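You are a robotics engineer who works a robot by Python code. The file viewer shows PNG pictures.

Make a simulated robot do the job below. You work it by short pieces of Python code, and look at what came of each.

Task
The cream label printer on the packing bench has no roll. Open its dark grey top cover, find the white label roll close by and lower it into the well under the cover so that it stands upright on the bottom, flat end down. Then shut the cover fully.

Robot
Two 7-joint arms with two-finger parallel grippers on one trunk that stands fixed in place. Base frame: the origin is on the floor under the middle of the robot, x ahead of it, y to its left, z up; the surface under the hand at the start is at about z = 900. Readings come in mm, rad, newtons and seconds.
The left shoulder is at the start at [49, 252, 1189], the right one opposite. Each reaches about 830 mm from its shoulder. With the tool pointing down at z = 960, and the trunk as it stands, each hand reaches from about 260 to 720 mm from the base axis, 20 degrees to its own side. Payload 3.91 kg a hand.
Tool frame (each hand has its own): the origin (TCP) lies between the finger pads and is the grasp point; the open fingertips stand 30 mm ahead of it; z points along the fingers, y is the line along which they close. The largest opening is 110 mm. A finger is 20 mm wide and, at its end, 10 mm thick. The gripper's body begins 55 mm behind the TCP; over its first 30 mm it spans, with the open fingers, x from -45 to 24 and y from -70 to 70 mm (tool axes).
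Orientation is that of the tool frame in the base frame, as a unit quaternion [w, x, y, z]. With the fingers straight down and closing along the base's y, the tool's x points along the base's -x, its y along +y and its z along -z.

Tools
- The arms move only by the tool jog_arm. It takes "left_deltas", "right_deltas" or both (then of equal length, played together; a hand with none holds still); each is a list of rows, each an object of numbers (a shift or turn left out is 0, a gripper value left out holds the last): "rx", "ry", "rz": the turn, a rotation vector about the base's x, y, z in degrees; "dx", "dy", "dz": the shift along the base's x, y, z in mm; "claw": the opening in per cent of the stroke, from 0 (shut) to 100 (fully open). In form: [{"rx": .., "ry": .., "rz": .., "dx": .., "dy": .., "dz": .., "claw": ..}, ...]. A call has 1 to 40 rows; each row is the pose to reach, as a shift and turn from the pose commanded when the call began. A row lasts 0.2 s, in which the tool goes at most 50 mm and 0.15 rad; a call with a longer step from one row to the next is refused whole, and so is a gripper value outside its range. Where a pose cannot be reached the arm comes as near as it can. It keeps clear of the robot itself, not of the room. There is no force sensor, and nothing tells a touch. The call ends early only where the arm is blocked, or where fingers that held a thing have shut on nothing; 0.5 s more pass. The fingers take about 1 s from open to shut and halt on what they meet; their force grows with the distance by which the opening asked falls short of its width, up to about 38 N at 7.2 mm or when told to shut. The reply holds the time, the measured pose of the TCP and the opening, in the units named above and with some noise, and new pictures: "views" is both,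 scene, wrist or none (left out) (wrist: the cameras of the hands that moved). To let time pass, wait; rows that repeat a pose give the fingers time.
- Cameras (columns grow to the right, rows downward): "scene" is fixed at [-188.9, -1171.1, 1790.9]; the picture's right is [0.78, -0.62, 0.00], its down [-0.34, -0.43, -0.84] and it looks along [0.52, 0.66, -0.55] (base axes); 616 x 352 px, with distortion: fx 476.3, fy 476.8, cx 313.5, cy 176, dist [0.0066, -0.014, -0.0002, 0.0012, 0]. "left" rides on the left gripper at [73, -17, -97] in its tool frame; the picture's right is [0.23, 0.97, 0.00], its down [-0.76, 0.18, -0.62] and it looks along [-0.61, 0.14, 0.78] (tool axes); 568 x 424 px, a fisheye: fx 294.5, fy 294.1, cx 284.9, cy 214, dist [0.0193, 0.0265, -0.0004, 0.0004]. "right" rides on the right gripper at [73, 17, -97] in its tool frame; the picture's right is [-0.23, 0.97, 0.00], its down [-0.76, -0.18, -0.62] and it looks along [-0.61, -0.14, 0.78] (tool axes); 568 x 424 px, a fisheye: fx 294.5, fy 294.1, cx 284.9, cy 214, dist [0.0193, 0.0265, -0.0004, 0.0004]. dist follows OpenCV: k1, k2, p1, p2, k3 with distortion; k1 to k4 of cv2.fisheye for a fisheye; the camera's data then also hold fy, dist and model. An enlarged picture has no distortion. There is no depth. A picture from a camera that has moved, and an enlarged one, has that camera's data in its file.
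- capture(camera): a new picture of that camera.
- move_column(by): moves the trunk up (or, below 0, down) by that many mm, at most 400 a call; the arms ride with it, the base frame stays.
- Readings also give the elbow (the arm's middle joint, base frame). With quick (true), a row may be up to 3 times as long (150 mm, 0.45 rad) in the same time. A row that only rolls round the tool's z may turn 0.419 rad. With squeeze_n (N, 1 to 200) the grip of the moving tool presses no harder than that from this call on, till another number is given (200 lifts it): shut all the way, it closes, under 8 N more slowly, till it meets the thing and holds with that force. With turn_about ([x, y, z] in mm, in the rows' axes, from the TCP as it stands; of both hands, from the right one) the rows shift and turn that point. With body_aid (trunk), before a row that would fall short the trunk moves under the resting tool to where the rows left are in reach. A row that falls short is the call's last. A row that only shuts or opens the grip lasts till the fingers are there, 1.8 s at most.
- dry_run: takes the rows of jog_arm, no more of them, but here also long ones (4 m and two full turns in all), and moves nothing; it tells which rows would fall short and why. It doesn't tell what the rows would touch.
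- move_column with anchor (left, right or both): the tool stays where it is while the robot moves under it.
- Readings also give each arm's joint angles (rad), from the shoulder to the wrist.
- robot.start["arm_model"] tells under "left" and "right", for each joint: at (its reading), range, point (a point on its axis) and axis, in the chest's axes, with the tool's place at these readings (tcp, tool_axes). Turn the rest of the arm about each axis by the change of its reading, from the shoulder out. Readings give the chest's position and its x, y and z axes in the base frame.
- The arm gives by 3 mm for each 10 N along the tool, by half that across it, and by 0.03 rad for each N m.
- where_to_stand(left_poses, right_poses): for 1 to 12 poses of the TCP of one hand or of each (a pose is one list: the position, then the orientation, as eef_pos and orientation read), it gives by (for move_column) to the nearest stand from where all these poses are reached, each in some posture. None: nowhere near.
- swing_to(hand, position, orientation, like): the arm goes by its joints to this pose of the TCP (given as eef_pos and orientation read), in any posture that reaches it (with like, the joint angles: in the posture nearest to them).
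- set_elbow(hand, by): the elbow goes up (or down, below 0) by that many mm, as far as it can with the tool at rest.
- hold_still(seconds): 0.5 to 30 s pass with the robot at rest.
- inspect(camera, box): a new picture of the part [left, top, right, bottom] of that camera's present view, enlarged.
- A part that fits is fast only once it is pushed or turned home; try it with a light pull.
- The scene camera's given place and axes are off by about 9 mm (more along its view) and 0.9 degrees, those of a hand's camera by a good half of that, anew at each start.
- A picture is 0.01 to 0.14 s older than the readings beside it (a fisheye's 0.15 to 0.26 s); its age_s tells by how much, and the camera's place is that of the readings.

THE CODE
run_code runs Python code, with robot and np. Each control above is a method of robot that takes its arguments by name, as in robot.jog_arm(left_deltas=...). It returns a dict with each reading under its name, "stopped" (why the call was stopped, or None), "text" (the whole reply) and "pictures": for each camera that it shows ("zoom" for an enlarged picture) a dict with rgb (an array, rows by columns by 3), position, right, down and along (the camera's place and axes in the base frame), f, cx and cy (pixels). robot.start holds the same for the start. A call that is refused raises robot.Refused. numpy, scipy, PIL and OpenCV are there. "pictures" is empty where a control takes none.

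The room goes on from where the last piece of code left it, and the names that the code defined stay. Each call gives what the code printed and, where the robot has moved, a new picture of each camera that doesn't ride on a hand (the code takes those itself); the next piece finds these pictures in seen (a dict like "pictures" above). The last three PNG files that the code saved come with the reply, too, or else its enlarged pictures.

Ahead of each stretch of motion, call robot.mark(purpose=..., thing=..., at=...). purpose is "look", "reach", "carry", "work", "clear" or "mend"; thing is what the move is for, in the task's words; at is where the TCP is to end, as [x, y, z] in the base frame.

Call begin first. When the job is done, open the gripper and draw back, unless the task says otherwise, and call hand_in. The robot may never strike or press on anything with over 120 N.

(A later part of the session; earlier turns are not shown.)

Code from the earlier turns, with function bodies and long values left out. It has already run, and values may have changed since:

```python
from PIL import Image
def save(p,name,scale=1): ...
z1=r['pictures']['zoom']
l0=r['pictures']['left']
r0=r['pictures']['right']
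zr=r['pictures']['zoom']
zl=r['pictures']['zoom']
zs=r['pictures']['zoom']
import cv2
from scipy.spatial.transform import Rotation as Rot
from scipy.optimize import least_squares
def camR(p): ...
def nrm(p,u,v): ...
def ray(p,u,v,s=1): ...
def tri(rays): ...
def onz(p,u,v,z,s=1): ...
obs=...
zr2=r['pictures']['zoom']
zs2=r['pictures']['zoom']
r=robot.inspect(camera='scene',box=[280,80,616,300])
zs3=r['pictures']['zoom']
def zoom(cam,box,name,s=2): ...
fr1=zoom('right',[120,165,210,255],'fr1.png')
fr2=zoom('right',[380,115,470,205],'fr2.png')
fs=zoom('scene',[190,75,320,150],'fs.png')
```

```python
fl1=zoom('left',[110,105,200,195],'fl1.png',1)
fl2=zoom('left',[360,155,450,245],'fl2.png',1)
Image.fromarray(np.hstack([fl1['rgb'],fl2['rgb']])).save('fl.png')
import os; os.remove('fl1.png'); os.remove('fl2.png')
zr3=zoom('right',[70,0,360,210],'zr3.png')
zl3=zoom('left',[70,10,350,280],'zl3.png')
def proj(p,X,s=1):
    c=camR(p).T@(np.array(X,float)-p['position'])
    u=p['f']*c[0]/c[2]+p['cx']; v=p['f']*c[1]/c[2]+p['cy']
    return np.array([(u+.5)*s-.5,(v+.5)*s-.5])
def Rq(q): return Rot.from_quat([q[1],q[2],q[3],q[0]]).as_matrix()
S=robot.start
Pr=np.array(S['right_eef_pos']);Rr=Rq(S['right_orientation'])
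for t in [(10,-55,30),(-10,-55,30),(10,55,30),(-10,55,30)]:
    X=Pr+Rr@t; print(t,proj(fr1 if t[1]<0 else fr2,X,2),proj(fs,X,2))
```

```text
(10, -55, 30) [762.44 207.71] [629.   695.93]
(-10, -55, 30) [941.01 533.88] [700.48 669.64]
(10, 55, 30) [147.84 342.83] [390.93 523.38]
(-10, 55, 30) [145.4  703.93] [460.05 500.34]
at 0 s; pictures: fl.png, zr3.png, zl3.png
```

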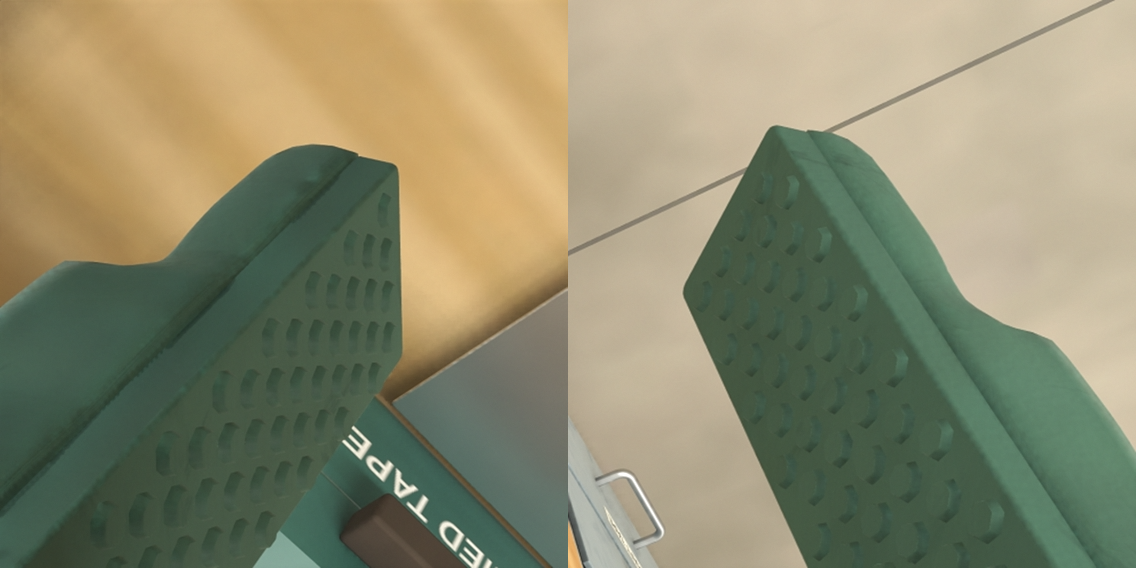

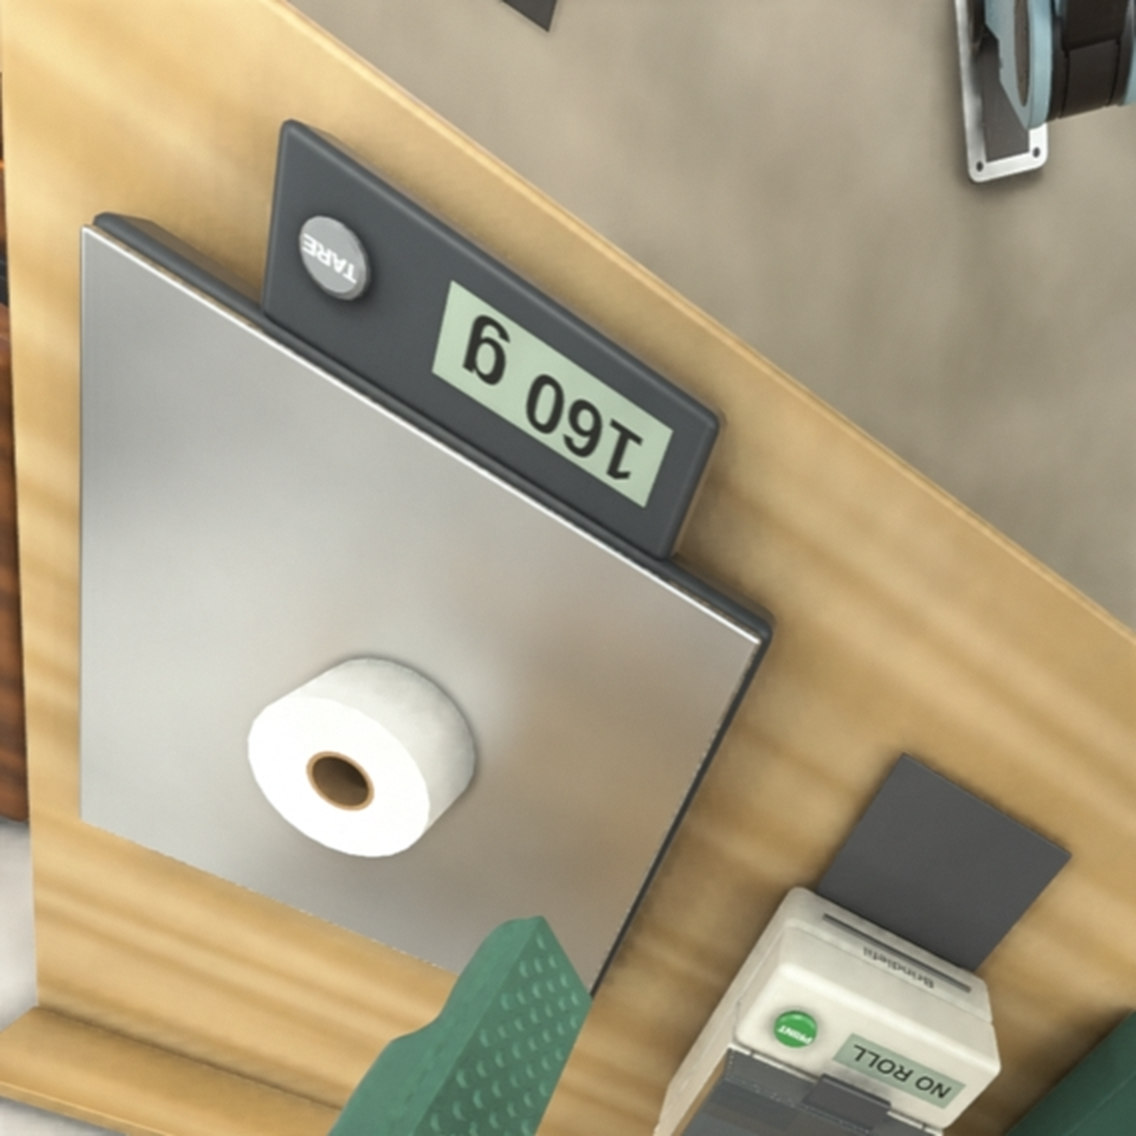

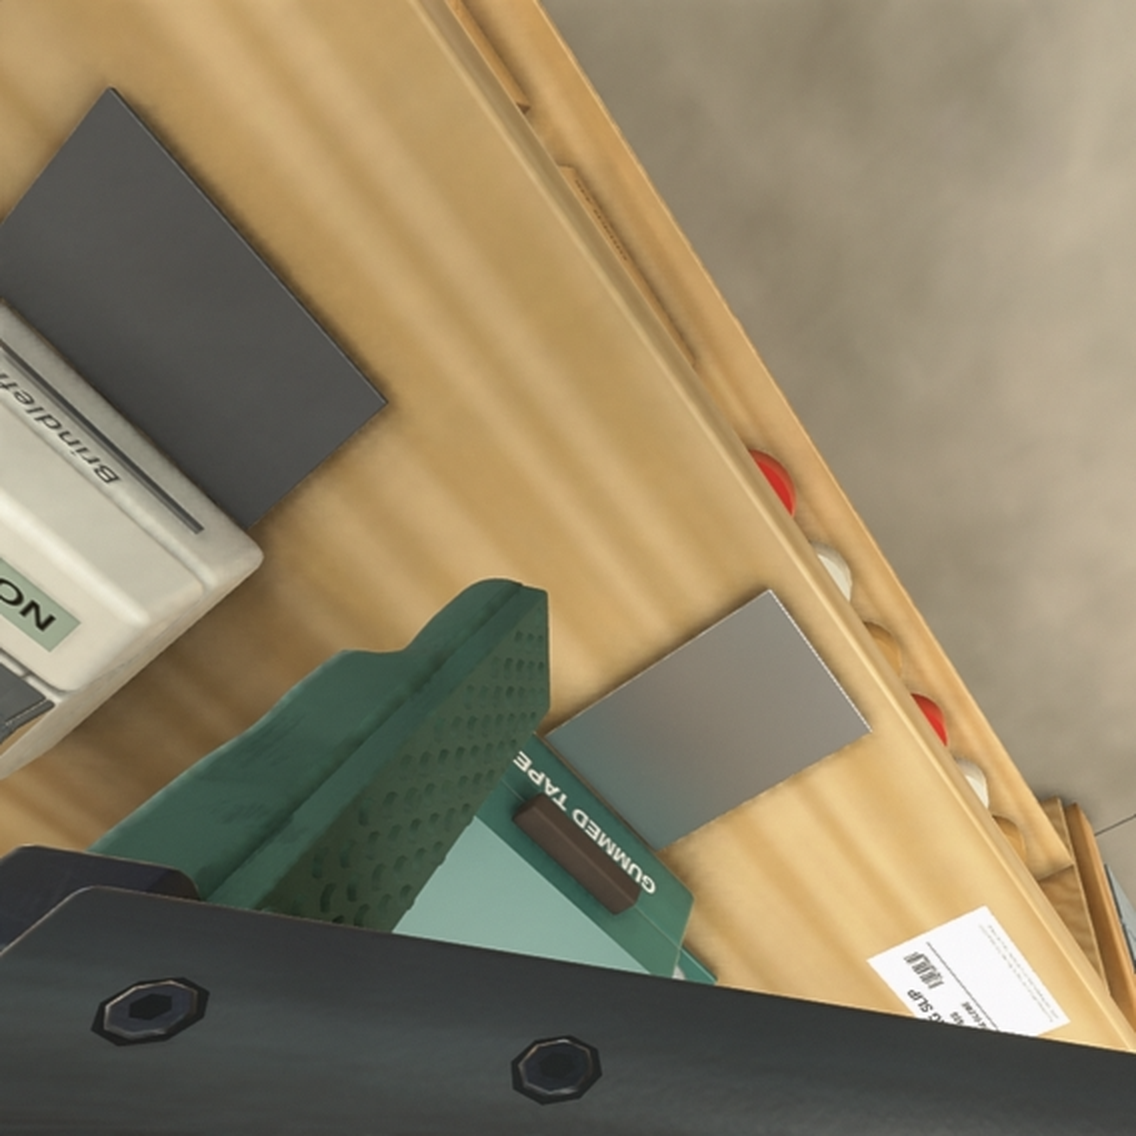

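```python
for p in (zr,zr2,zr3,fr1,fr2,r0): p['cam']='right'
for p in (zl,zl3,fl1,fl2,l0): p['cam']='left'
for p in (zs,zs2,zs3,z1,fs): p['cam']='scene'
def zoom(cam,box,name,s=2):
    r=robot.inspect(camera=cam,box=box); p=r['pictures']['zoom']; p['cam']=cam
    if name: save(p,name,s)
    return p
def cap(cam,name,s=2):
    r=robot.capture(camera=cam); p=r['pictures'][cam]; p['cam']=cam
    if name: save(p,name,s)
    return p
def x2(u,v): return (2*u+.5,2*v+.5)
obs['cBFR']=[(zr,335,513),(zs,392,551)]
obs.update({
'trFR':[(zr3,904,753),(zl3,110,89),(z1,*x2(86,284))],
'trFL':[(zr3,1071,855),(zl3,386,402),(z1,*x2(105,194))],
'stFR':[(zl3,771,590),(z1,*x2(33,93))],
'stFL':[(zl3,871,731),(z1,*x2(48,43))],
'slFR':[(zl3,985,906),(fs,1029,550)],
'slFL':[(zl3,1070,1021),(fs,1078,391)],
'slBR':[(zl3,867,960),(zs3,258,175)],
'sdFR':[(zr3,452,281),(zs2,142,346)],
'sdFL':[(zr3,672,429),(zs2,192,182)],
'sdBL':[(zr3,646,507),(zs2,269,187)],
'sdBR':[(zr3,432,371),(zs2,224,353)],
'spFR':[(zr3,82,228),(zs2,214,590)],
'spFL':[(zr3,760,641),(zs2,347,67)],
'roll':[(zr2,566,674),(zs2,636,225)],
})
Pl=np.array(S['left_eef_pos']);Rl=Rq(S['left_orientation'])
fing=[(fr1,665,245,Pr,Rr,1,-1,55),(fr1,857,570,Pr,Rr,-1,-1,55),(fr2,196,340,Pr,Rr,1,1,55),(fr2,190,705,Pr,Rr,-1,1,55),
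(fl1,*x2(398,163),Pl,Rl,1,-1,55),(fl1,*x2(403,357),Pl,Rl,-1,-1,55),(fl2,*x2(205,123),Pl,Rl,1,1,55),(fl2,*x2(114,292),Pl,Rl,-1,1,55),
(fs,449,432,Pr,Rr,1,1,55),(fs,515,408,Pr,Rr,-1,1,55)]
levels=[['cTFR','cTFL','cTBL'],['dFR','dFL','dBL','dBR'],['trFR','trFL'],['stFR','stFL'],['slFR','slFL','slBR'],['sdFR','sdFL','sdBL','sdBR'],['spFR','spFL']]
CI={'right':0,'left':1,'scene':2}
cal=np.zeros((3,6))
def cpose(p,c=None):
    c=(cal if c is None else c)[CI[p['cam']]]
    R=camR(p); return np.array(p['position'])+R@c[:3], R@Rot.from_rotvec(c[3:]).as_matrix()
def ray(p,u,v,s=2):
    u=(u+.5)/s-.5; v=(v+.5)/s-.5
    o,R=cpose(p); d=R@nrm(p,u,v); return o,d/np.linalg.norm(d)
def onz(p,u,v,z,s=2):
    o,d=ray(p,u,v,s); return o+d*(z-o[2])/d[2]
def proj(p,X,s=2,c=None):
    o,R=cpose(p,c); q=R.T@(np.array(X,float)-o)
    if p.get('model')=='fisheye':
        rr=np.hypot(q[0],q[1]); th=np.arctan2(rr,q[2]); k=p['dist']
        td=th*(1+k[0]*th**2+k[1]*th**4+k[2]*th**6+k[3]*th**8)
        u=p['f']*td*q[0]/rr+p['cx']; v=p['fy']*td*q[1]/rr+p['cy']
    else:
        u=p['f']*q[0]/q[2]+p['cx']; v=p['f']*q[1]/q[2]+p['cy']
    return np.array([(u+.5)*s-.5,(v+.5)*s-.5])
def BA(verbose=True):
    global cal,PT
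    keys=list(obs)
    X0=np.array([tri([ray(p,u,w,2) for p,u,w in obs[k]])[0] for k in keys])
    def res(x):
        c=x[:18].reshape(3,6); g=x[18:21]; X=dict(zip(keys,x[21:].reshape(-1,3))); r=[]
        for i,(sp,sr) in enumerate([(3,.3),(3,.3),(6,.55)]):
            r+=list(c[i,:3]/sp)+list(np.degrees(c[i,3:])/sr)
        r+=[g[0]/.5,g[1]/1.5,g[2]/1.]
        for k in keys:
            for p,u,v in obs[k]: r+=list((proj(p,X[k],2,c)-[u,v])/2.)
        for p,u,v,P,R,sx,sy,h in fing:
            Xf=P+R@[sx*(10+g[0]),sy*(h+g[1]),30+g[2]]
            r+=list((proj(p,Xf,2,c)-[u,v])/(4. if p['cam']=='scene' else 6.))
        for L in levels:
            zz=np.array([X[k][2] for k in L]); r+=list((zz-zz.mean())/.3)
        return np.array(r)
    sol=least_squares(res,np.r_[cal.ravel(),0,0,0,X0.ravel()],loss='soft_l1',x_scale='jac')
    cal=sol.x[:18].reshape(3,6); PT=dict(zip(keys,sol.x[21:].reshape(-1,3)))
    cov=np.linalg.inv(sol.jac.T@sol.jac); sd=np.sqrt(np.diag(cov))[21:].reshape(-1,3)
    print('cost',sol.cost,'g',sol.x[18:21]); print(cal[:,:3],np.degrees(cal[:,3:]))
    if verbose:
        for k,s_ in zip(keys,sd): print(k,PT[k],'uv',toU(PT[k]),'sd',s_,[np.round(np.linalg.norm(proj(p,PT[k])-[u,v]),1) for p,u,v in obs[k]])
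U=np.array([1,-1,0])/2**.5; V=np.array([1,1,0])/2**.5; Z=np.array([0,0,1.])
def toU(X): return np.array([X@U,X@V,X[2]])
def frU(u,v,z): return u*U+v*V+z*Z
BA()
```

```text
cost 31.829553066491428 g [-0.11  1.58 -0.38]
[[ 1.13 -2.36  4.42]
 [ 1.35  6.14  3.33]
 [-0.86  1.23 -1.6 ]] [[-0.39  0.01  0.28]
 [ 0.2   0.03 -0.03]
 [-1.1  -0.73  0.33]]
cTFR [ 521.07 -471.35 1032.76] uv [ 701.75   35.16 1032.76] sd [1.55 1.42 2.36] [np.float64(2.4), np.float64(9.7)]
cTFL [ 634.18 -358.81 1032.81] uv [ 702.15  194.72 1032.81] sd [1.85 1.26 2.33] [np.float64(1.3), np.float64(2.0), np.float64(0.7)]
cTBL [ 739.46 -464.12 1032.9 ] uv [ 851.06  194.7  1032.9 ] sd [2.37 1.68 2.39] [np.float64(2.2), np.float64(2.7)]
cBFR [ 521.12 -471.26 1007.78] uv [ 701.72   35.26 1007.78] sd [1.59 1.45 2.28] [np.float64(0.3), np.float64(0.3)]
cBFL [ 633.02 -359.06 1006.69] uv [ 701.5   193.72 1006.69] sd [2.11 1.45 2.5 ] [np.float64(1.7), np.float64(2.1)]
dFR [ 528.6  -394.87 1005.52] uv [ 652.99   94.57 1005.52] sd [1.56 1.26 2.23] [np.float64(1.5), np.float64(0.6), np.float64(0.8)]
dFL [ 588.48 -334.96 1005.5 ] uv [ 652.97  179.26 1005.5 ] sd [1.74 1.19 2.24] [np.float64(3.8), np.float64(0.8), np.float64(1.4)]
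dBL [ 607.29 -352.9  1005.53] uv [ 678.96  179.88 1005.53] sd [1.82 1.25 2.25] [np.float64(1.5), np.float64(1.0), np.float64(1.0)]
dBR [ 547.27 -413.38 1005.6 ] uv [ 679.28   94.67 1005.6 ] sd [1.64 1.31 2.24] [np.float64(0.6), np.float64(1.0), np.float64(1.1)]
tFR [ 545.15 -417.84 1023.2 ] uv [ 680.94   90.02 1023.2 ] sd [1.65 1.3  2.25] [np.float64(0.5), np.float64(8.8), np.float64(2.7)]
tFL [ 580.99 -382.15 1022.75] uv [ 681.04  140.6  1022.75] sd [1.73 1.33 2.24] [np.float64(5.5), np.float64(1.5), np.float64(2.7)]
tBR [ 560.11 -432.45 1023.05] uv [ 701.85   90.27 1023.05] sd [1.66 1.35 2.25] [np.float64(0.9), np.float64(1.0), np.float64(0.4)]
tBL [ 595.17 -396.7  1023.26] uv [ 701.36  140.34 1023.26] sd [1.83 1.38 2.32] [np.float64(5.8), np.float64(4.4), np.float64(0.9)]
trFR [ 404.77 -333.05  908.54] uv [521.72  50.71 908.54] sd [1.6  1.29 2.44] [np.float64(1.3), np.float64(0.7), np.float64(1.1)]
trFL [ 495.76 -241.59  908.64] uv [521.39 179.72 908.64] sd [1.77 1.23 2.45] [np.float64(0.6), np.float64(0.5), np.float64(1.7)]
stFR [543.86 -53.   907.43] uv [422.04 347.09 907.43] sd [2.12 1.34 3.07] [np.float64(0.8), np.float64(0.8)]
stFL [614.16  17.33 907.46] uv [422.02 446.53 907.46] sd [2.51 1.61 3.09] [np.float64(0.6), np.float64(0.6)]
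slFR [736.54 125.19 898.19] uv [432.29 609.33 898.19] sd [4.   2.81 4.33] [np.float64(0.8), np.float64(0.4)]
slFL [836.02 224.46 898.17] uv [432.43 749.87 898.17] sd [4.77 3.46 4.35] [np.float64(0.5), np.float64(0.5)]
slBR [808.06  54.25 898.2 ] uv [533.02 609.75 898.2 ] sd [4.71 2.36 4.34] [np.float64(0.3), np.float64(0.7)]
sdFR [ 157.68 -465.94  942.21] uv [ 440.96 -217.97  942.21] sd [1.55 1.41 2.38] [np.float64(0.3), np.float64(0.3)]
sdFL [ 224.18 -398.75  942.21] uv [ 440.47 -123.44  942.21] sd [1.45 1.28 2.38] [np.float64(0.5), np.float64(0.6)]
sdBL [ 248.97 -422.09  942.19] uv [ 474.51 -122.42  942.19] sd [1.47 1.35 2.38] [np.float64(0.6), np.float64(0.6)]
sdBR [ 181.53 -490.05  942.22] uv [ 474.88 -218.16  942.22] sd [1.54 1.5  2.37] [np.float64(0.4), np.float64(0.5)]
spFR [ 112.34 -591.63  951.28] uv [ 497.78 -338.91  951.28] sd [1.78 1.87 2.41] [np.float64(0.9), np.float64(0.9)]
spFL [ 314.92 -388.1   951.19] uv [497.11 -51.74 951.19] sd [1.57 1.42 2.42] [np.float64(1.0), np.float64(1.2)]
roll [ 314.55 -591.04 1011.05] uv [ 640.35 -195.5  1011.05] sd [1.29 1.79 2.21] [np.float64(0.1), np.float64(0.2)]
at 0 s; pictures: none, as the robot has not moved
```

```python
pts=[(305,555),(322,503),(356,464),(470,434),(540,444),(610,472),(677,513),(735,566),(808,684),(818,740),(813,790),(755,864),(710,882),(655,888),(592,880),(530,860),(408,779),(325,668)]
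P=np.array([onz(zr2,u,v,1011) for u,v in pts]); 
def circ(P):
    A=np.c_[2*P[:,:2],np.ones(len(P))]; s=np.linalg.lstsq(A,(P[:,:2]**2).sum(1),rcond=None)[0]; return s[:2],np.sqrt(s[2]+s[0]**2+s[1]**2)
print('roll',circ(P))
X,e=tri([ray(zr,505,476),ray(zl,197,390),ray(zs,246,453)]);print('button',toU(X),e)
print([toU(onz(zs,u,v,X[2]-2)) for u,v in [(191,460),(300,460)]])
print('tab under',toU(tri([ray(zr,579,578),ray(zl,277,524),ray(zs,316,366)])[0]))
for nm,(u,v) in {'shelf back':(1183,412),'shelf front':(622,375),'shelf front2':(568,0),'bracket bottom':(1018,553),'lever top':(452,95)}.items():
    print(nm,[toU(onz(zs3,u,v,z)) for z in (1100,1200,1300,1400)])
a=zoom('right',[0,300,90,424],'a.png')
b=zoom('scene',[420,160,616,290],'b.png')
```

```text
roll (array([ 314.9, -591.1]), np.float64(40.115472231897705))
button [ 666.67   63.12 1012.65] [np.float64(0.19795514715918755), np.float64(0.801062971956855), np.float64(0.6321253820615635)]
[array([ 653.35,   60.98, 1010.65]), array([ 678.94,   63.74, 1010.65])]
tab under [ 681.04   90.52 1019.02]
shelf back [array([1265.75,  -21.15, 1100.  ]), array([1182.96, -157.61, 1200.  ]), array([1100.18, -294.07, 1300.  ]), array([1017.39, -430.54, 1400.  ])]
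shelf front [array([ 870.85,  -19.09, 1100.  ]), array([ 845.23, -155.85, 1200.  ]), array([ 819.62, -292.61, 1300.  ]), array([ 794.  , -429.37, 1400.  ])]
shelf front2 [array([ 874.81,  687.83, 1100.  ]), array([ 848.62,  448.73, 1200.  ]), array([ 822.43,  209.63, 1300.  ]), array([ 796.24,  -29.47, 1400.  ])]
bracket bottom [array([1105.14, -185.28, 1100.  ]), array([1045.6 , -297.98, 1200.  ]), array([ 986.07, -410.68, 1300.  ]), array([ 926.53, -523.38, 1400.  ])]
lever top [array([ 745.18,  436.1 , 1100.  ]), array([ 737.76,  233.44, 1200.  ]), array([ 730.33,   30.78, 1300.  ]), array([ 722.91, -171.87, 1400.  ])]
at 0 s; pictures: a.png, b.png
```

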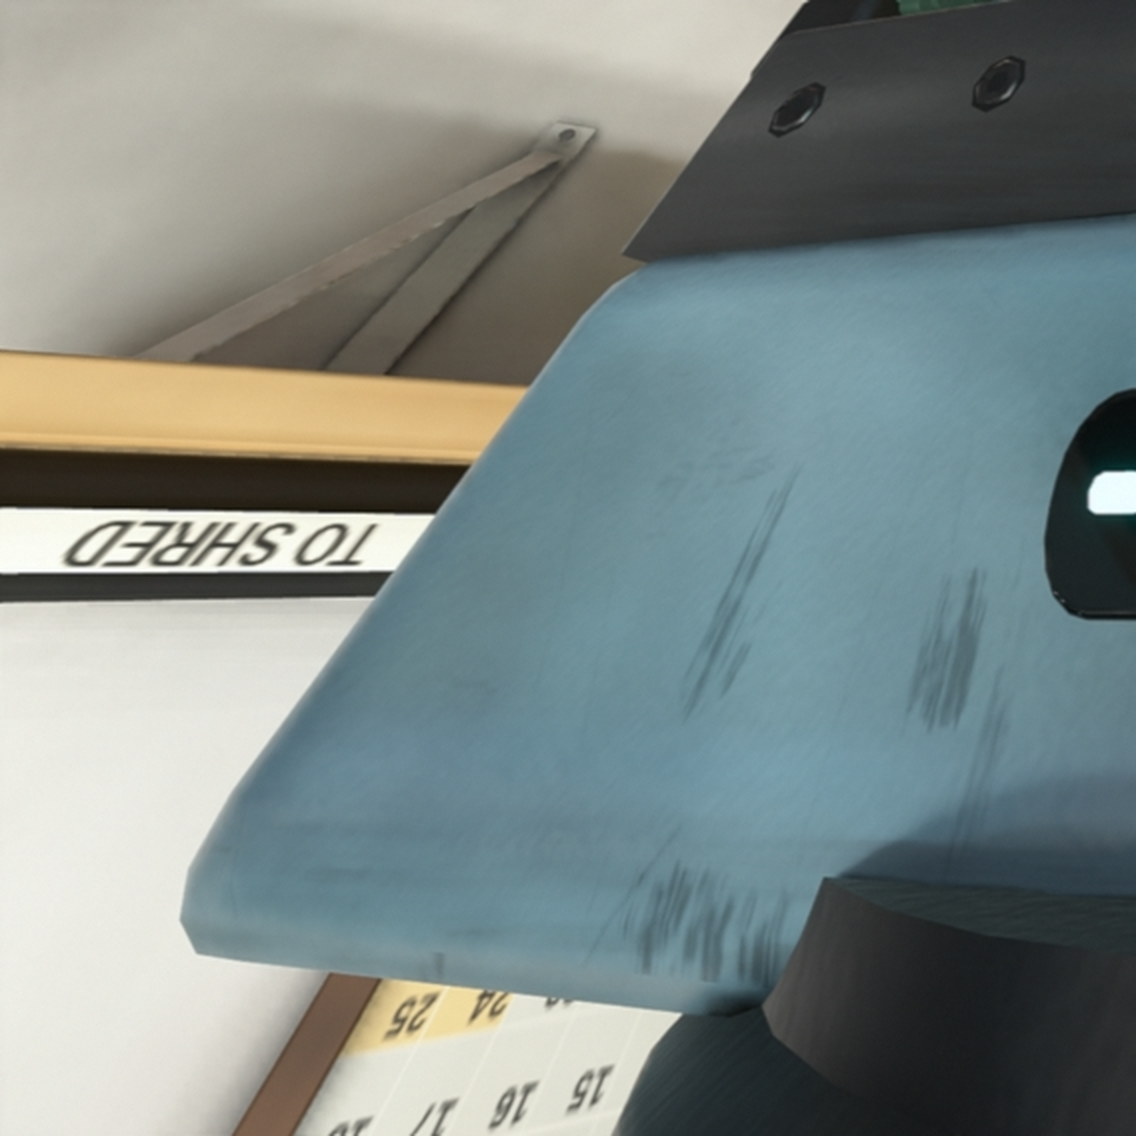

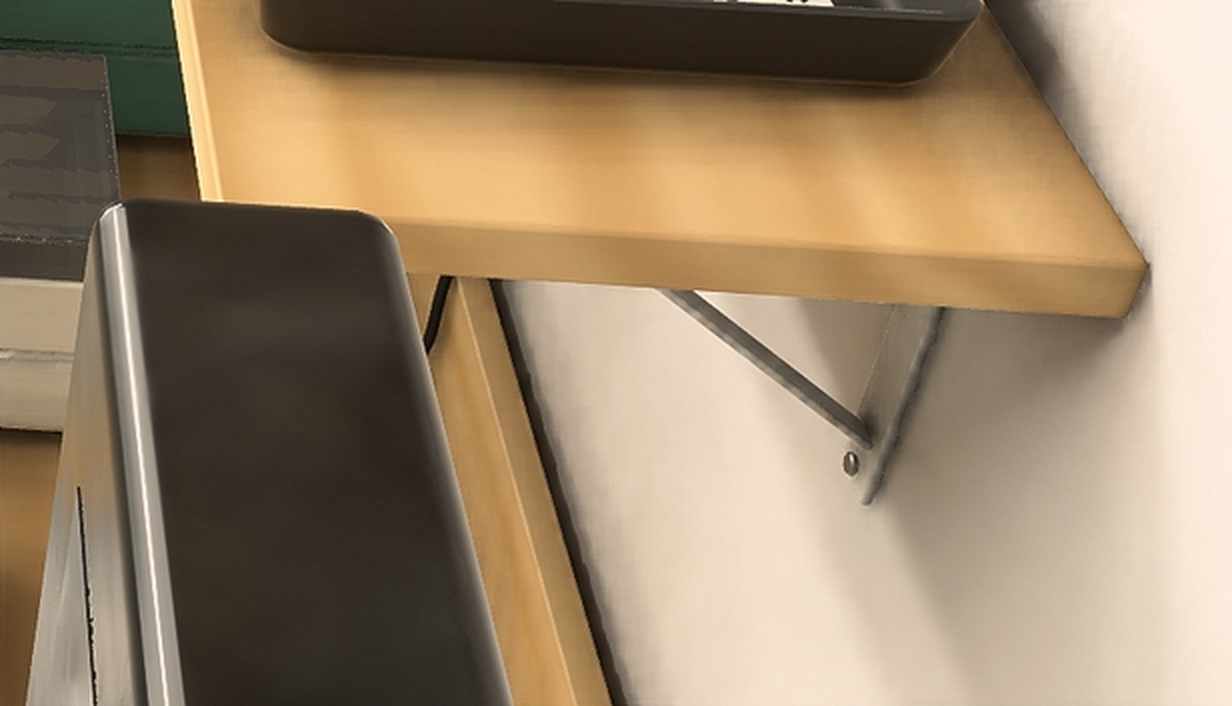

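```python
X,e=tri([ray(a,566,135),ray(b,851,463)]);print('screw',toU(X),e)
def onu(p,u,v,uu,s=2):
    o,d=ray(p,u,v,s); return o+d*(uu-o@U)/(d@U)
def onv(p,u,v,vv,s=2):
    o,d=ray(p,u,v,s); return o+d*(vv-o@V)/(d@V)
uw=X@U+4
t=onu(b,1148,263,uw);print('shelf top',toU(t),'bottom',toU(onu(b,1128,317,uw)))
f=onz(b,200,180,t[2]);print('front',toU(f)); print(toU(onu(a,200,362,f@U)),toU(onu(a,200,435,f@U)))
c=zoom('left',[0,150,70,220],'c.png')
d=zoom('scene',[350,160,450,217],None)
acc=np.mean([zoom('scene',[350,160,450,217],None)['rgb'].astype(float) for i in range(4)],0)
Image.fromarray(np.clip((acc-55)*6,0,255).astype(np.uint8)).resize((1232,704),Image.LANCZOS).save('d.png')
Image.fromarray(np.clip((zr['rgb'].astype(float)-65)*7,0,255).astype(np.uint8)).resize((1136,1136),Image.LANCZOS).save('e.png')
```

```text
screw [1044.73 -280.3  1200.92] [np.float64(0.22939738573227866), np.float64(0.22939738573196808)]
shelf top [1048.73 -378.46 1361.8 ] bottom [1048.73 -379.89 1344.61]
front [ 804.96 -367.59 1361.8 ]
[ 804.96 -238.22 1343.77] [ 804.96 -222.66 1359.79]
at 0 s; pictures: c.png, d.png, e.png
```

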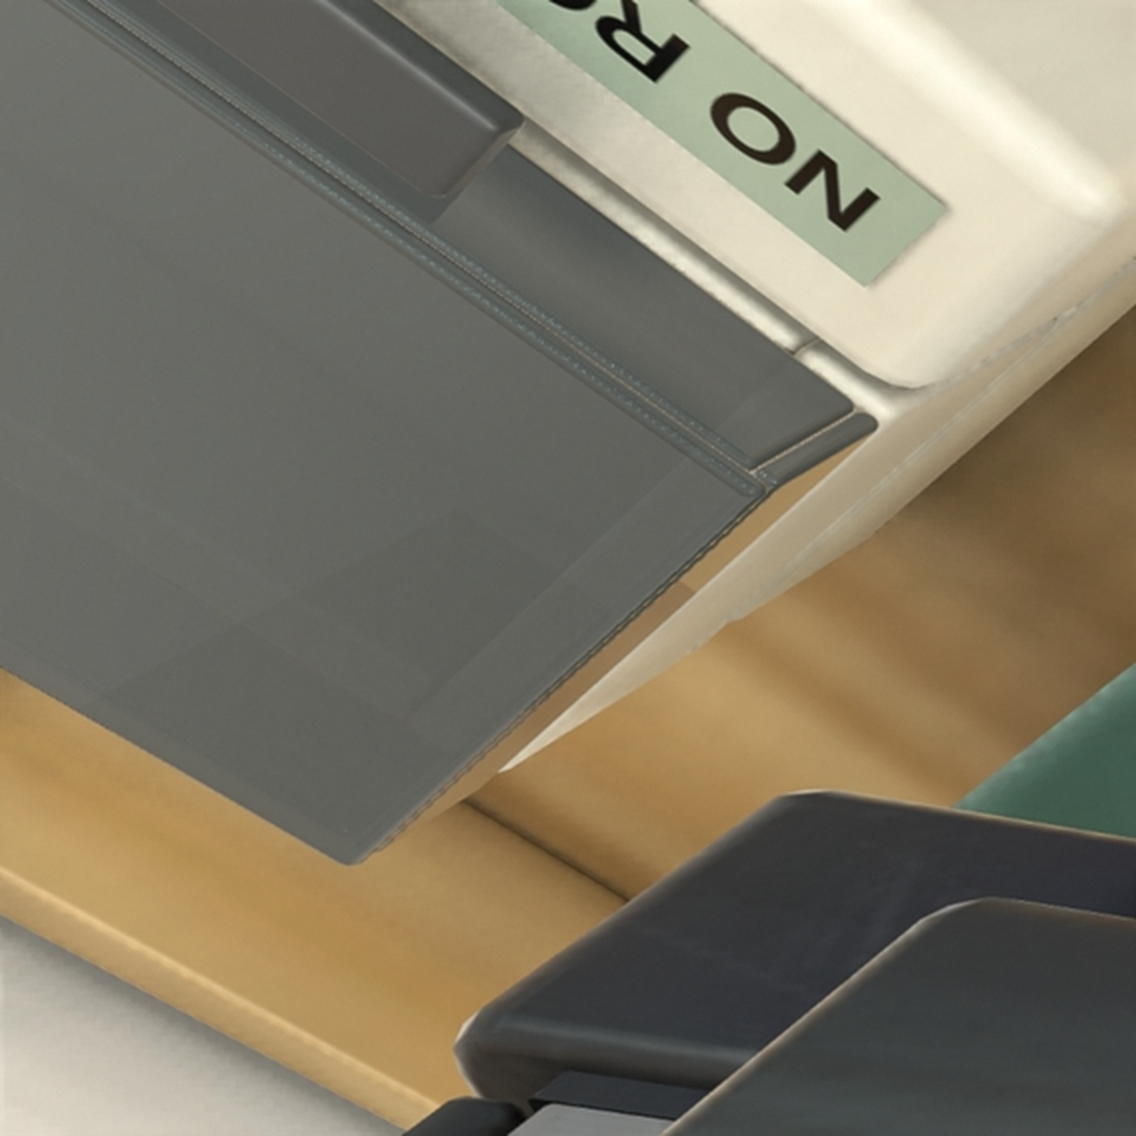

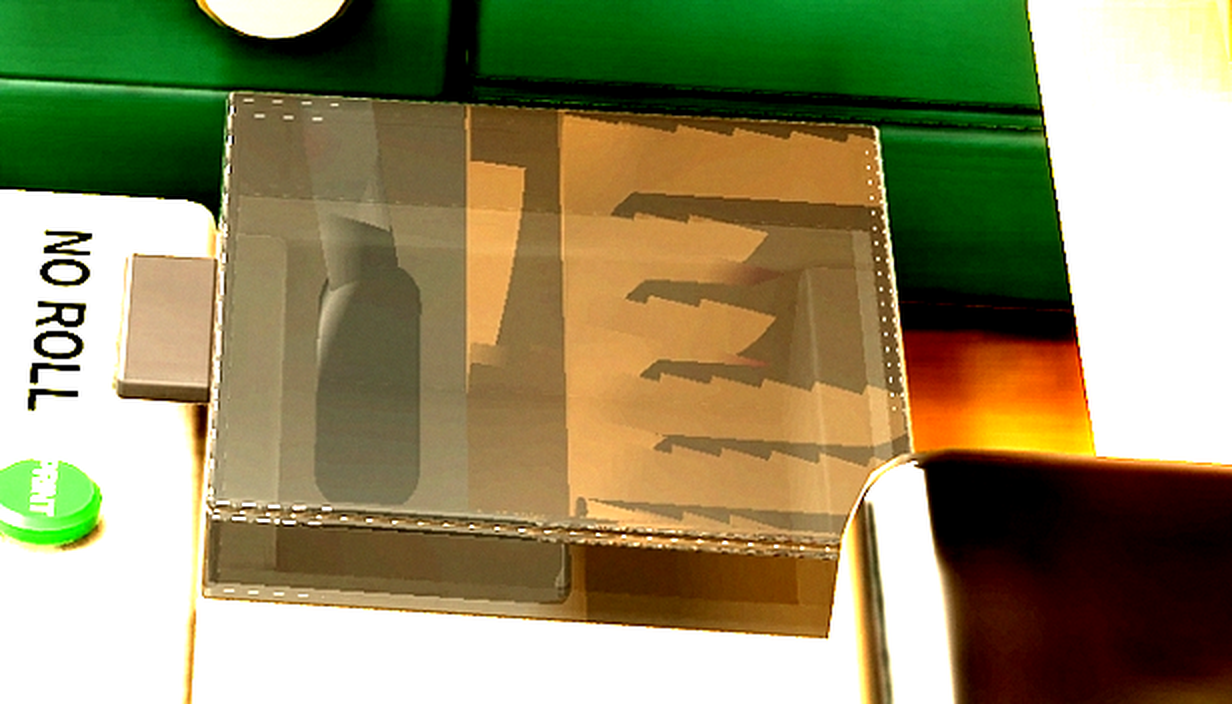

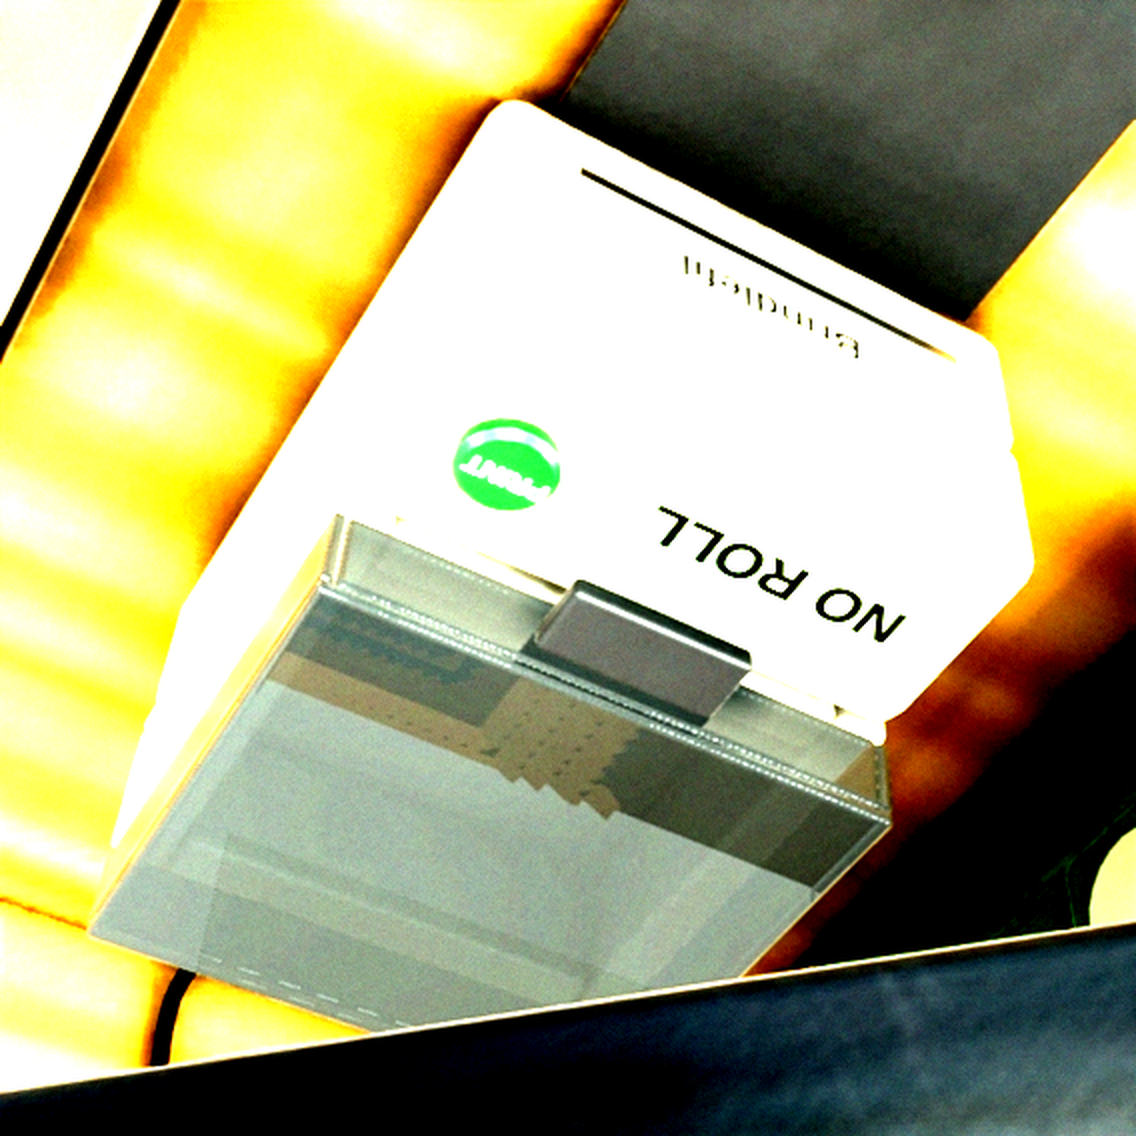

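```python
st=dict(S)
def upd(r):
    global st
    st={**st,**{k:v for k,v in r.items() if k!='pictures'}}
    return r
def Rtool(a,yaw=0):
    a=np.radians(a); z=np.sin(a)*U-np.cos(a)*Z; x=-np.cos(a)*U-np.sin(a)*Z
    return Rot.from_euler('z',yaw,degrees=True).as_matrix()@np.c_[x,V,z]
def quat(R):
    q=Rot.from_matrix(R).as_quat(); return [q[3],q[0],q[1],q[2]]
cmdP=Pr.copy(); cmdR=Rq([0,0,1,0])
def rows_of(path):
    rows=[]
    for w in path:
        P,R=w[0],w[1]; d=P-cmdP; rv=np.degrees(Rot.from_matrix(R@cmdR.T).as_rotvec())
        row=dict(dx=float(d[0]),dy=float(d[1]),dz=float(d[2]),rx=float(rv[0]),ry=float(rv[1]),rz=float(rv[2]))
        if len(w)>2 and w[2] is not None: row['claw']=float(w[2])
        rows.append(row)
    return rows
H=np.array([851.,1007.]); VC=115.2
def cov_pt(pt,th,H_=None):
    H_=H if H_ is None else H_
    d=np.array(pt)-H_; t=np.radians(th)
    return H_+[d[0]*np.cos(t)+d[1]*np.sin(t), -d[0]*np.sin(t)+d[1]*np.cos(t)]
def tabpose(th,a,piv=(688,1021),back=7,yaw=0):
    q=cov_pt(piv,th); R=Rtool(a,yaw); return frU(q[0],VC,q[1])-(30-back)*R[:,2],R
path=[tabpose(0,60)]+[tabpose(t,60-t*.1) for t in range(10,111,10)]
r=robot.dry_run(right_deltas=rows_of(path)); print(r)
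path+= [(frU(720,60,1180),Rtool(40)),(frU(640,-195,1080),Rtool(20)),(frU(640,-195,1011),Rtool(20)),(frU(640,-195,1100),Rtool(20)),(frU(770,115,1100),Rtool(20)),(frU(770,115,1005),Rtool(20))]
r=robot.dry_run(right_deltas=rows_of(path)); print(r)
AM=S['arm_model']['right']
def fk(q,s=None):
    s=s or st
    C=np.array(s['chest axes']).T; c0=np.array(s['chest position'])
    R=np.eye(3);t=np.zeros(3);pts=[]
    for i in range(7):
        p=np.array(AM['point'][i]);ax=np.array(AM['axis'][i]);ax/=np.linalg.norm(ax)
        pts.append(c0+C@(R@p+t))
        Ri=Rot.from_rotvec(ax*(q[i]-AM['at'][i])).as_matrix()
        t=t+R@(p-Ri@p);R=R@Ri
    return c0+C@(R@np.array(AM['tcp'])+t), C@R@np.array(AM['tool_axes']).T, np.array(pts)
lo,hi=np.array(AM['range']).T
def ik(P,R,q0,s=None):
    def f(q):
        p,Rm,_=fk(q,s); return np.r_[p-P,300*Rot.from_matrix(Rm@R.T).as_rotvec(),2*(q-q0)]
    so=least_squares(f,np.clip(q0,lo+1e-3,hi-1e-3),bounds=(lo,hi)); return so.x,np.linalg.norm(so.fun[:6])
q=np.array(S['right_joint angles']); print(fk(q)[:2])
for P,R in path:
    q,e=ik(P,R,q); pp=fk(q)[2]; print(toU(P),q,round(e,1),toU(pp[3]),toU(pp[5]))
```

```text
{'stopped': None, 'text': 'every row is in reach', 'every row is in reach': '', 'pictures': {}}
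{'stopped': None, 'text': 'every row is in reach', 'every row is in reach': '', 'pictures': {}}
(array([ 288.37, -321.49, 1293.39]), array([[-1.,  0., -0.],
       [ 0.,  1.,  0.],
       [ 0.,  0., -1.]]))
[ 668.08  115.2  1032.5 ] [-0.61  2.41  0.59  2.01 -2.4   1.4  -0.9 ] 0.1 [ 522.78 -131.91 1311.33] [ 503.44  115.27 1127.5 ]
[ 673.19  115.2  1060.94] [-0.54  2.38  0.6   2.   -2.33  1.38 -0.99] 0.0 [ 517.49 -145.   1324.51] [ 510.22  115.25 1158.74]
[ 683.11  115.2  1088.09] [-0.48  2.36  0.61  1.97 -2.27  1.35 -1.08] 0.0 [ 512.5  -156.56 1334.67] [ 521.87  115.25 1188.73]
[ 697.55  115.2  1113.15] [-0.44  2.35  0.63  1.92 -2.21  1.32 -1.18] 0.0 [ 508.43 -165.3  1341.8 ] [ 538.09  115.25 1216.59]
[ 716.07  115.2  1135.36] [-0.41  2.34  0.64  1.84 -2.15  1.28 -1.29] 0.0 [ 505.71 -170.29 1346.21] [ 558.44  115.25 1241.57]
[ 738.11  115.2  1154.06] [-0.4   2.34  0.65  1.74 -2.09  1.24 -1.39] 0.0 [ 504.58 -171.04 1348.16] [ 582.36  115.25 1263.01]
[ 763.02  115.2  1168.68] [-0.41  2.35  0.67  1.63 -2.04  1.2  -1.5 ] 0.0 [ 505.12 -167.4  1347.75] [ 609.2   115.24 1280.33]
[ 790.04  115.2  1178.8 ] [-0.44  2.37  0.69  1.5  -1.98  1.15 -1.61] 0.0 [ 507.25 -159.44 1344.75] [ 638.19  115.24 1293.12]
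[ 818.36  115.2  1184.11] [-0.49  2.39  0.71  1.35 -1.92  1.1  -1.72] 0.0 [ 510.75 -147.35 1338.69] [ 668.53  115.24 1301.07]
[ 847.13  115.2  1184.47] [-0.56  2.42  0.74  1.19 -1.85  1.05 -1.84] 0.0 [ 515.24 -131.23 1328.85] [ 699.36  115.23 1304.03]
[ 875.47  115.2  1179.88] [-0.64  2.46  0.77  1.   -1.78  1.01 -1.96] 0.0 [ 520.06 -110.86 1314.24] [ 729.82  115.23 1301.99]
[ 902.55  115.2  1170.47] [-0.75  2.51  0.83  0.78 -1.69  0.97 -2.11] 0.0 [ 523.99  -84.81 1293.18] [ 759.04  115.22 1295.11]
[ 720.   60. 1180.] [-0.31  2.15  0.78  1.75 -1.82  1.38 -1.71] 0.0 [ 500.99 -232.95 1331.38] [ 597.8    60.06 1325.57]
[ 640. -195. 1080.] [-0.39  1.22  1.2   2.09 -1.9   1.84 -2.25] 0.0 [ 403.03 -409.15 1117.79] [ 574.96 -194.95 1258.59]
[ 640. -195. 1011.] [-0.45  1.14  1.06  2.12 -2.01  1.67 -2.24] 0.0 [ 381.61 -417.88 1099.03] [ 574.94 -194.98 1189.59]
[ 640. -195. 1100.] [-0.36  1.25  1.23  2.08 -1.87  1.89 -2.25] 0.0 [ 410.44 -405.16 1123.57] [ 574.94 -194.98 1278.58]
[ 770.  115. 1100.] [-0.89  2.29  1.32  1.19 -1.69  1.47 -2.03] 0.0 [ 539.76 -144.67 1254.76] [ 704.9   115.   1278.58]
[ 770.  115. 1005.] [-1.04  2.27  1.28  1.23 -1.74  1.3  -1.96] 0.0 [ 545.1  -146.79 1217.69] [ 704.94  115.04 1183.59]
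at 0 s; pictures: scene
```

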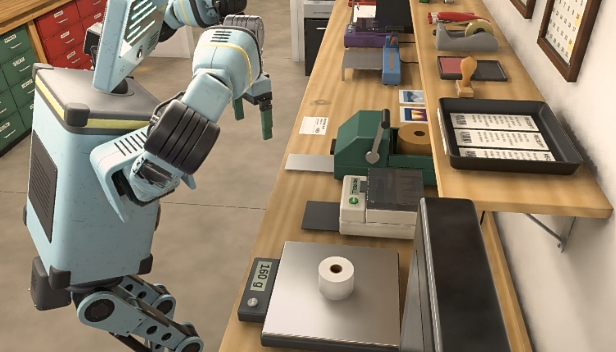

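```python
from scipy.interpolate import PchipInterpolator
def spline(wps,claw=None,step=35,astep=7,nmin=2,cl_span=(0,1)):
    Ps=[cmdP]+[w[0] for w in wps]; Rs=[cmdR]+[w[1] for w in wps]
    rv=np.array([Rot.from_matrix(R@cmdR.T).as_rotvec() for R in Rs]); Ps=np.array(Ps)
    seg=np.maximum(np.linalg.norm(np.diff(Ps,axis=0),axis=1)/step,np.degrees(np.linalg.norm(np.diff(rv,axis=0),axis=1))/astep)+1e-6
    s=np.r_[0,np.cumsum(seg)]; f=PchipInterpolator(s,np.c_[Ps,rv])
    n=max(nmin,int(np.ceil(s[-1]*1.3))); out=[]
    for i in range(1,n+1):
        t=i/n; e=0.4*t+0.6*(3*t*t-2*t**3); x=f(e*s[-1])
        cl=None
        if claw is not None: cl=claw[0]+(claw[1]-claw[0])*np.clip((t-cl_span[0])/(cl_span[1]-cl_span[0]),0,1)
        out.append((x[:3],Rot.from_rotvec(x[3:]).as_matrix()@cmdR,cl))
    return out
def go(path,**kw):
    global cmdP,cmdR
    r=upd(robot.jog_arm(right_deltas=rows_of(path),**kw))
    cmdP,cmdR=np.array(path[-1][0]),path[-1][1]
    P=np.array(r['right_eef_pos']);R=Rq(r['right_orientation'])
    print('stopped',r['stopped'],'t',r['time'],'TCP',toU(P),'err',toU(P-cmdP),np.degrees(Rot.from_matrix(R@cmdR.T).as_rotvec()),'w',r['right_gripper_width'])
    print('q',r['right_joint angles'],'elbow',toU(np.array(r['right_elbow'])),'chest',r.get('chest position'))
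    if r['stopped']: print(r['text'])
    return r
Pg,Rg=tabpose(0,60)
Ppre=Pg-45*Rg[:,2]
robot.mark(purpose='reach',thing='dark grey top cover',at=list(map(float,Pg)))
path=spline([(Pg-110*Rg[:,2]+10*Z-12*V,Rtool(50,6)),(Ppre,Rg)],claw=(100,60))
print(len(path))
r=go(path)
h1=cap('right','h1.png')
uv=proj(h1,frU(690,115,1020),1);print(uv)
h1z=zoom('right',[int(uv[0]-130),int(uv[1]-110),int(uv[0]+130),int(uv[1]+110)],'h1z.png')
s1=zoom('scene',[290,150,400,215],'s1.png')
```

```text
15
stopped None t 3.5 TCP [ 628.41  114.9  1055.7 ] err [-0.7 -0.3  0.7] [-0.09  0.13 -0.17] w 66.3
q [-0.613, 2.372, 0.707, 2.124, -2.36, 1.55, -0.925] elbow [ 520.78 -139.94 1311.6 ] chest [29.4, -0.2, 1196.1]
[281.09 139.48]
at 4 s; pictures: scene, h1.png, h1z.png, s1.png
```

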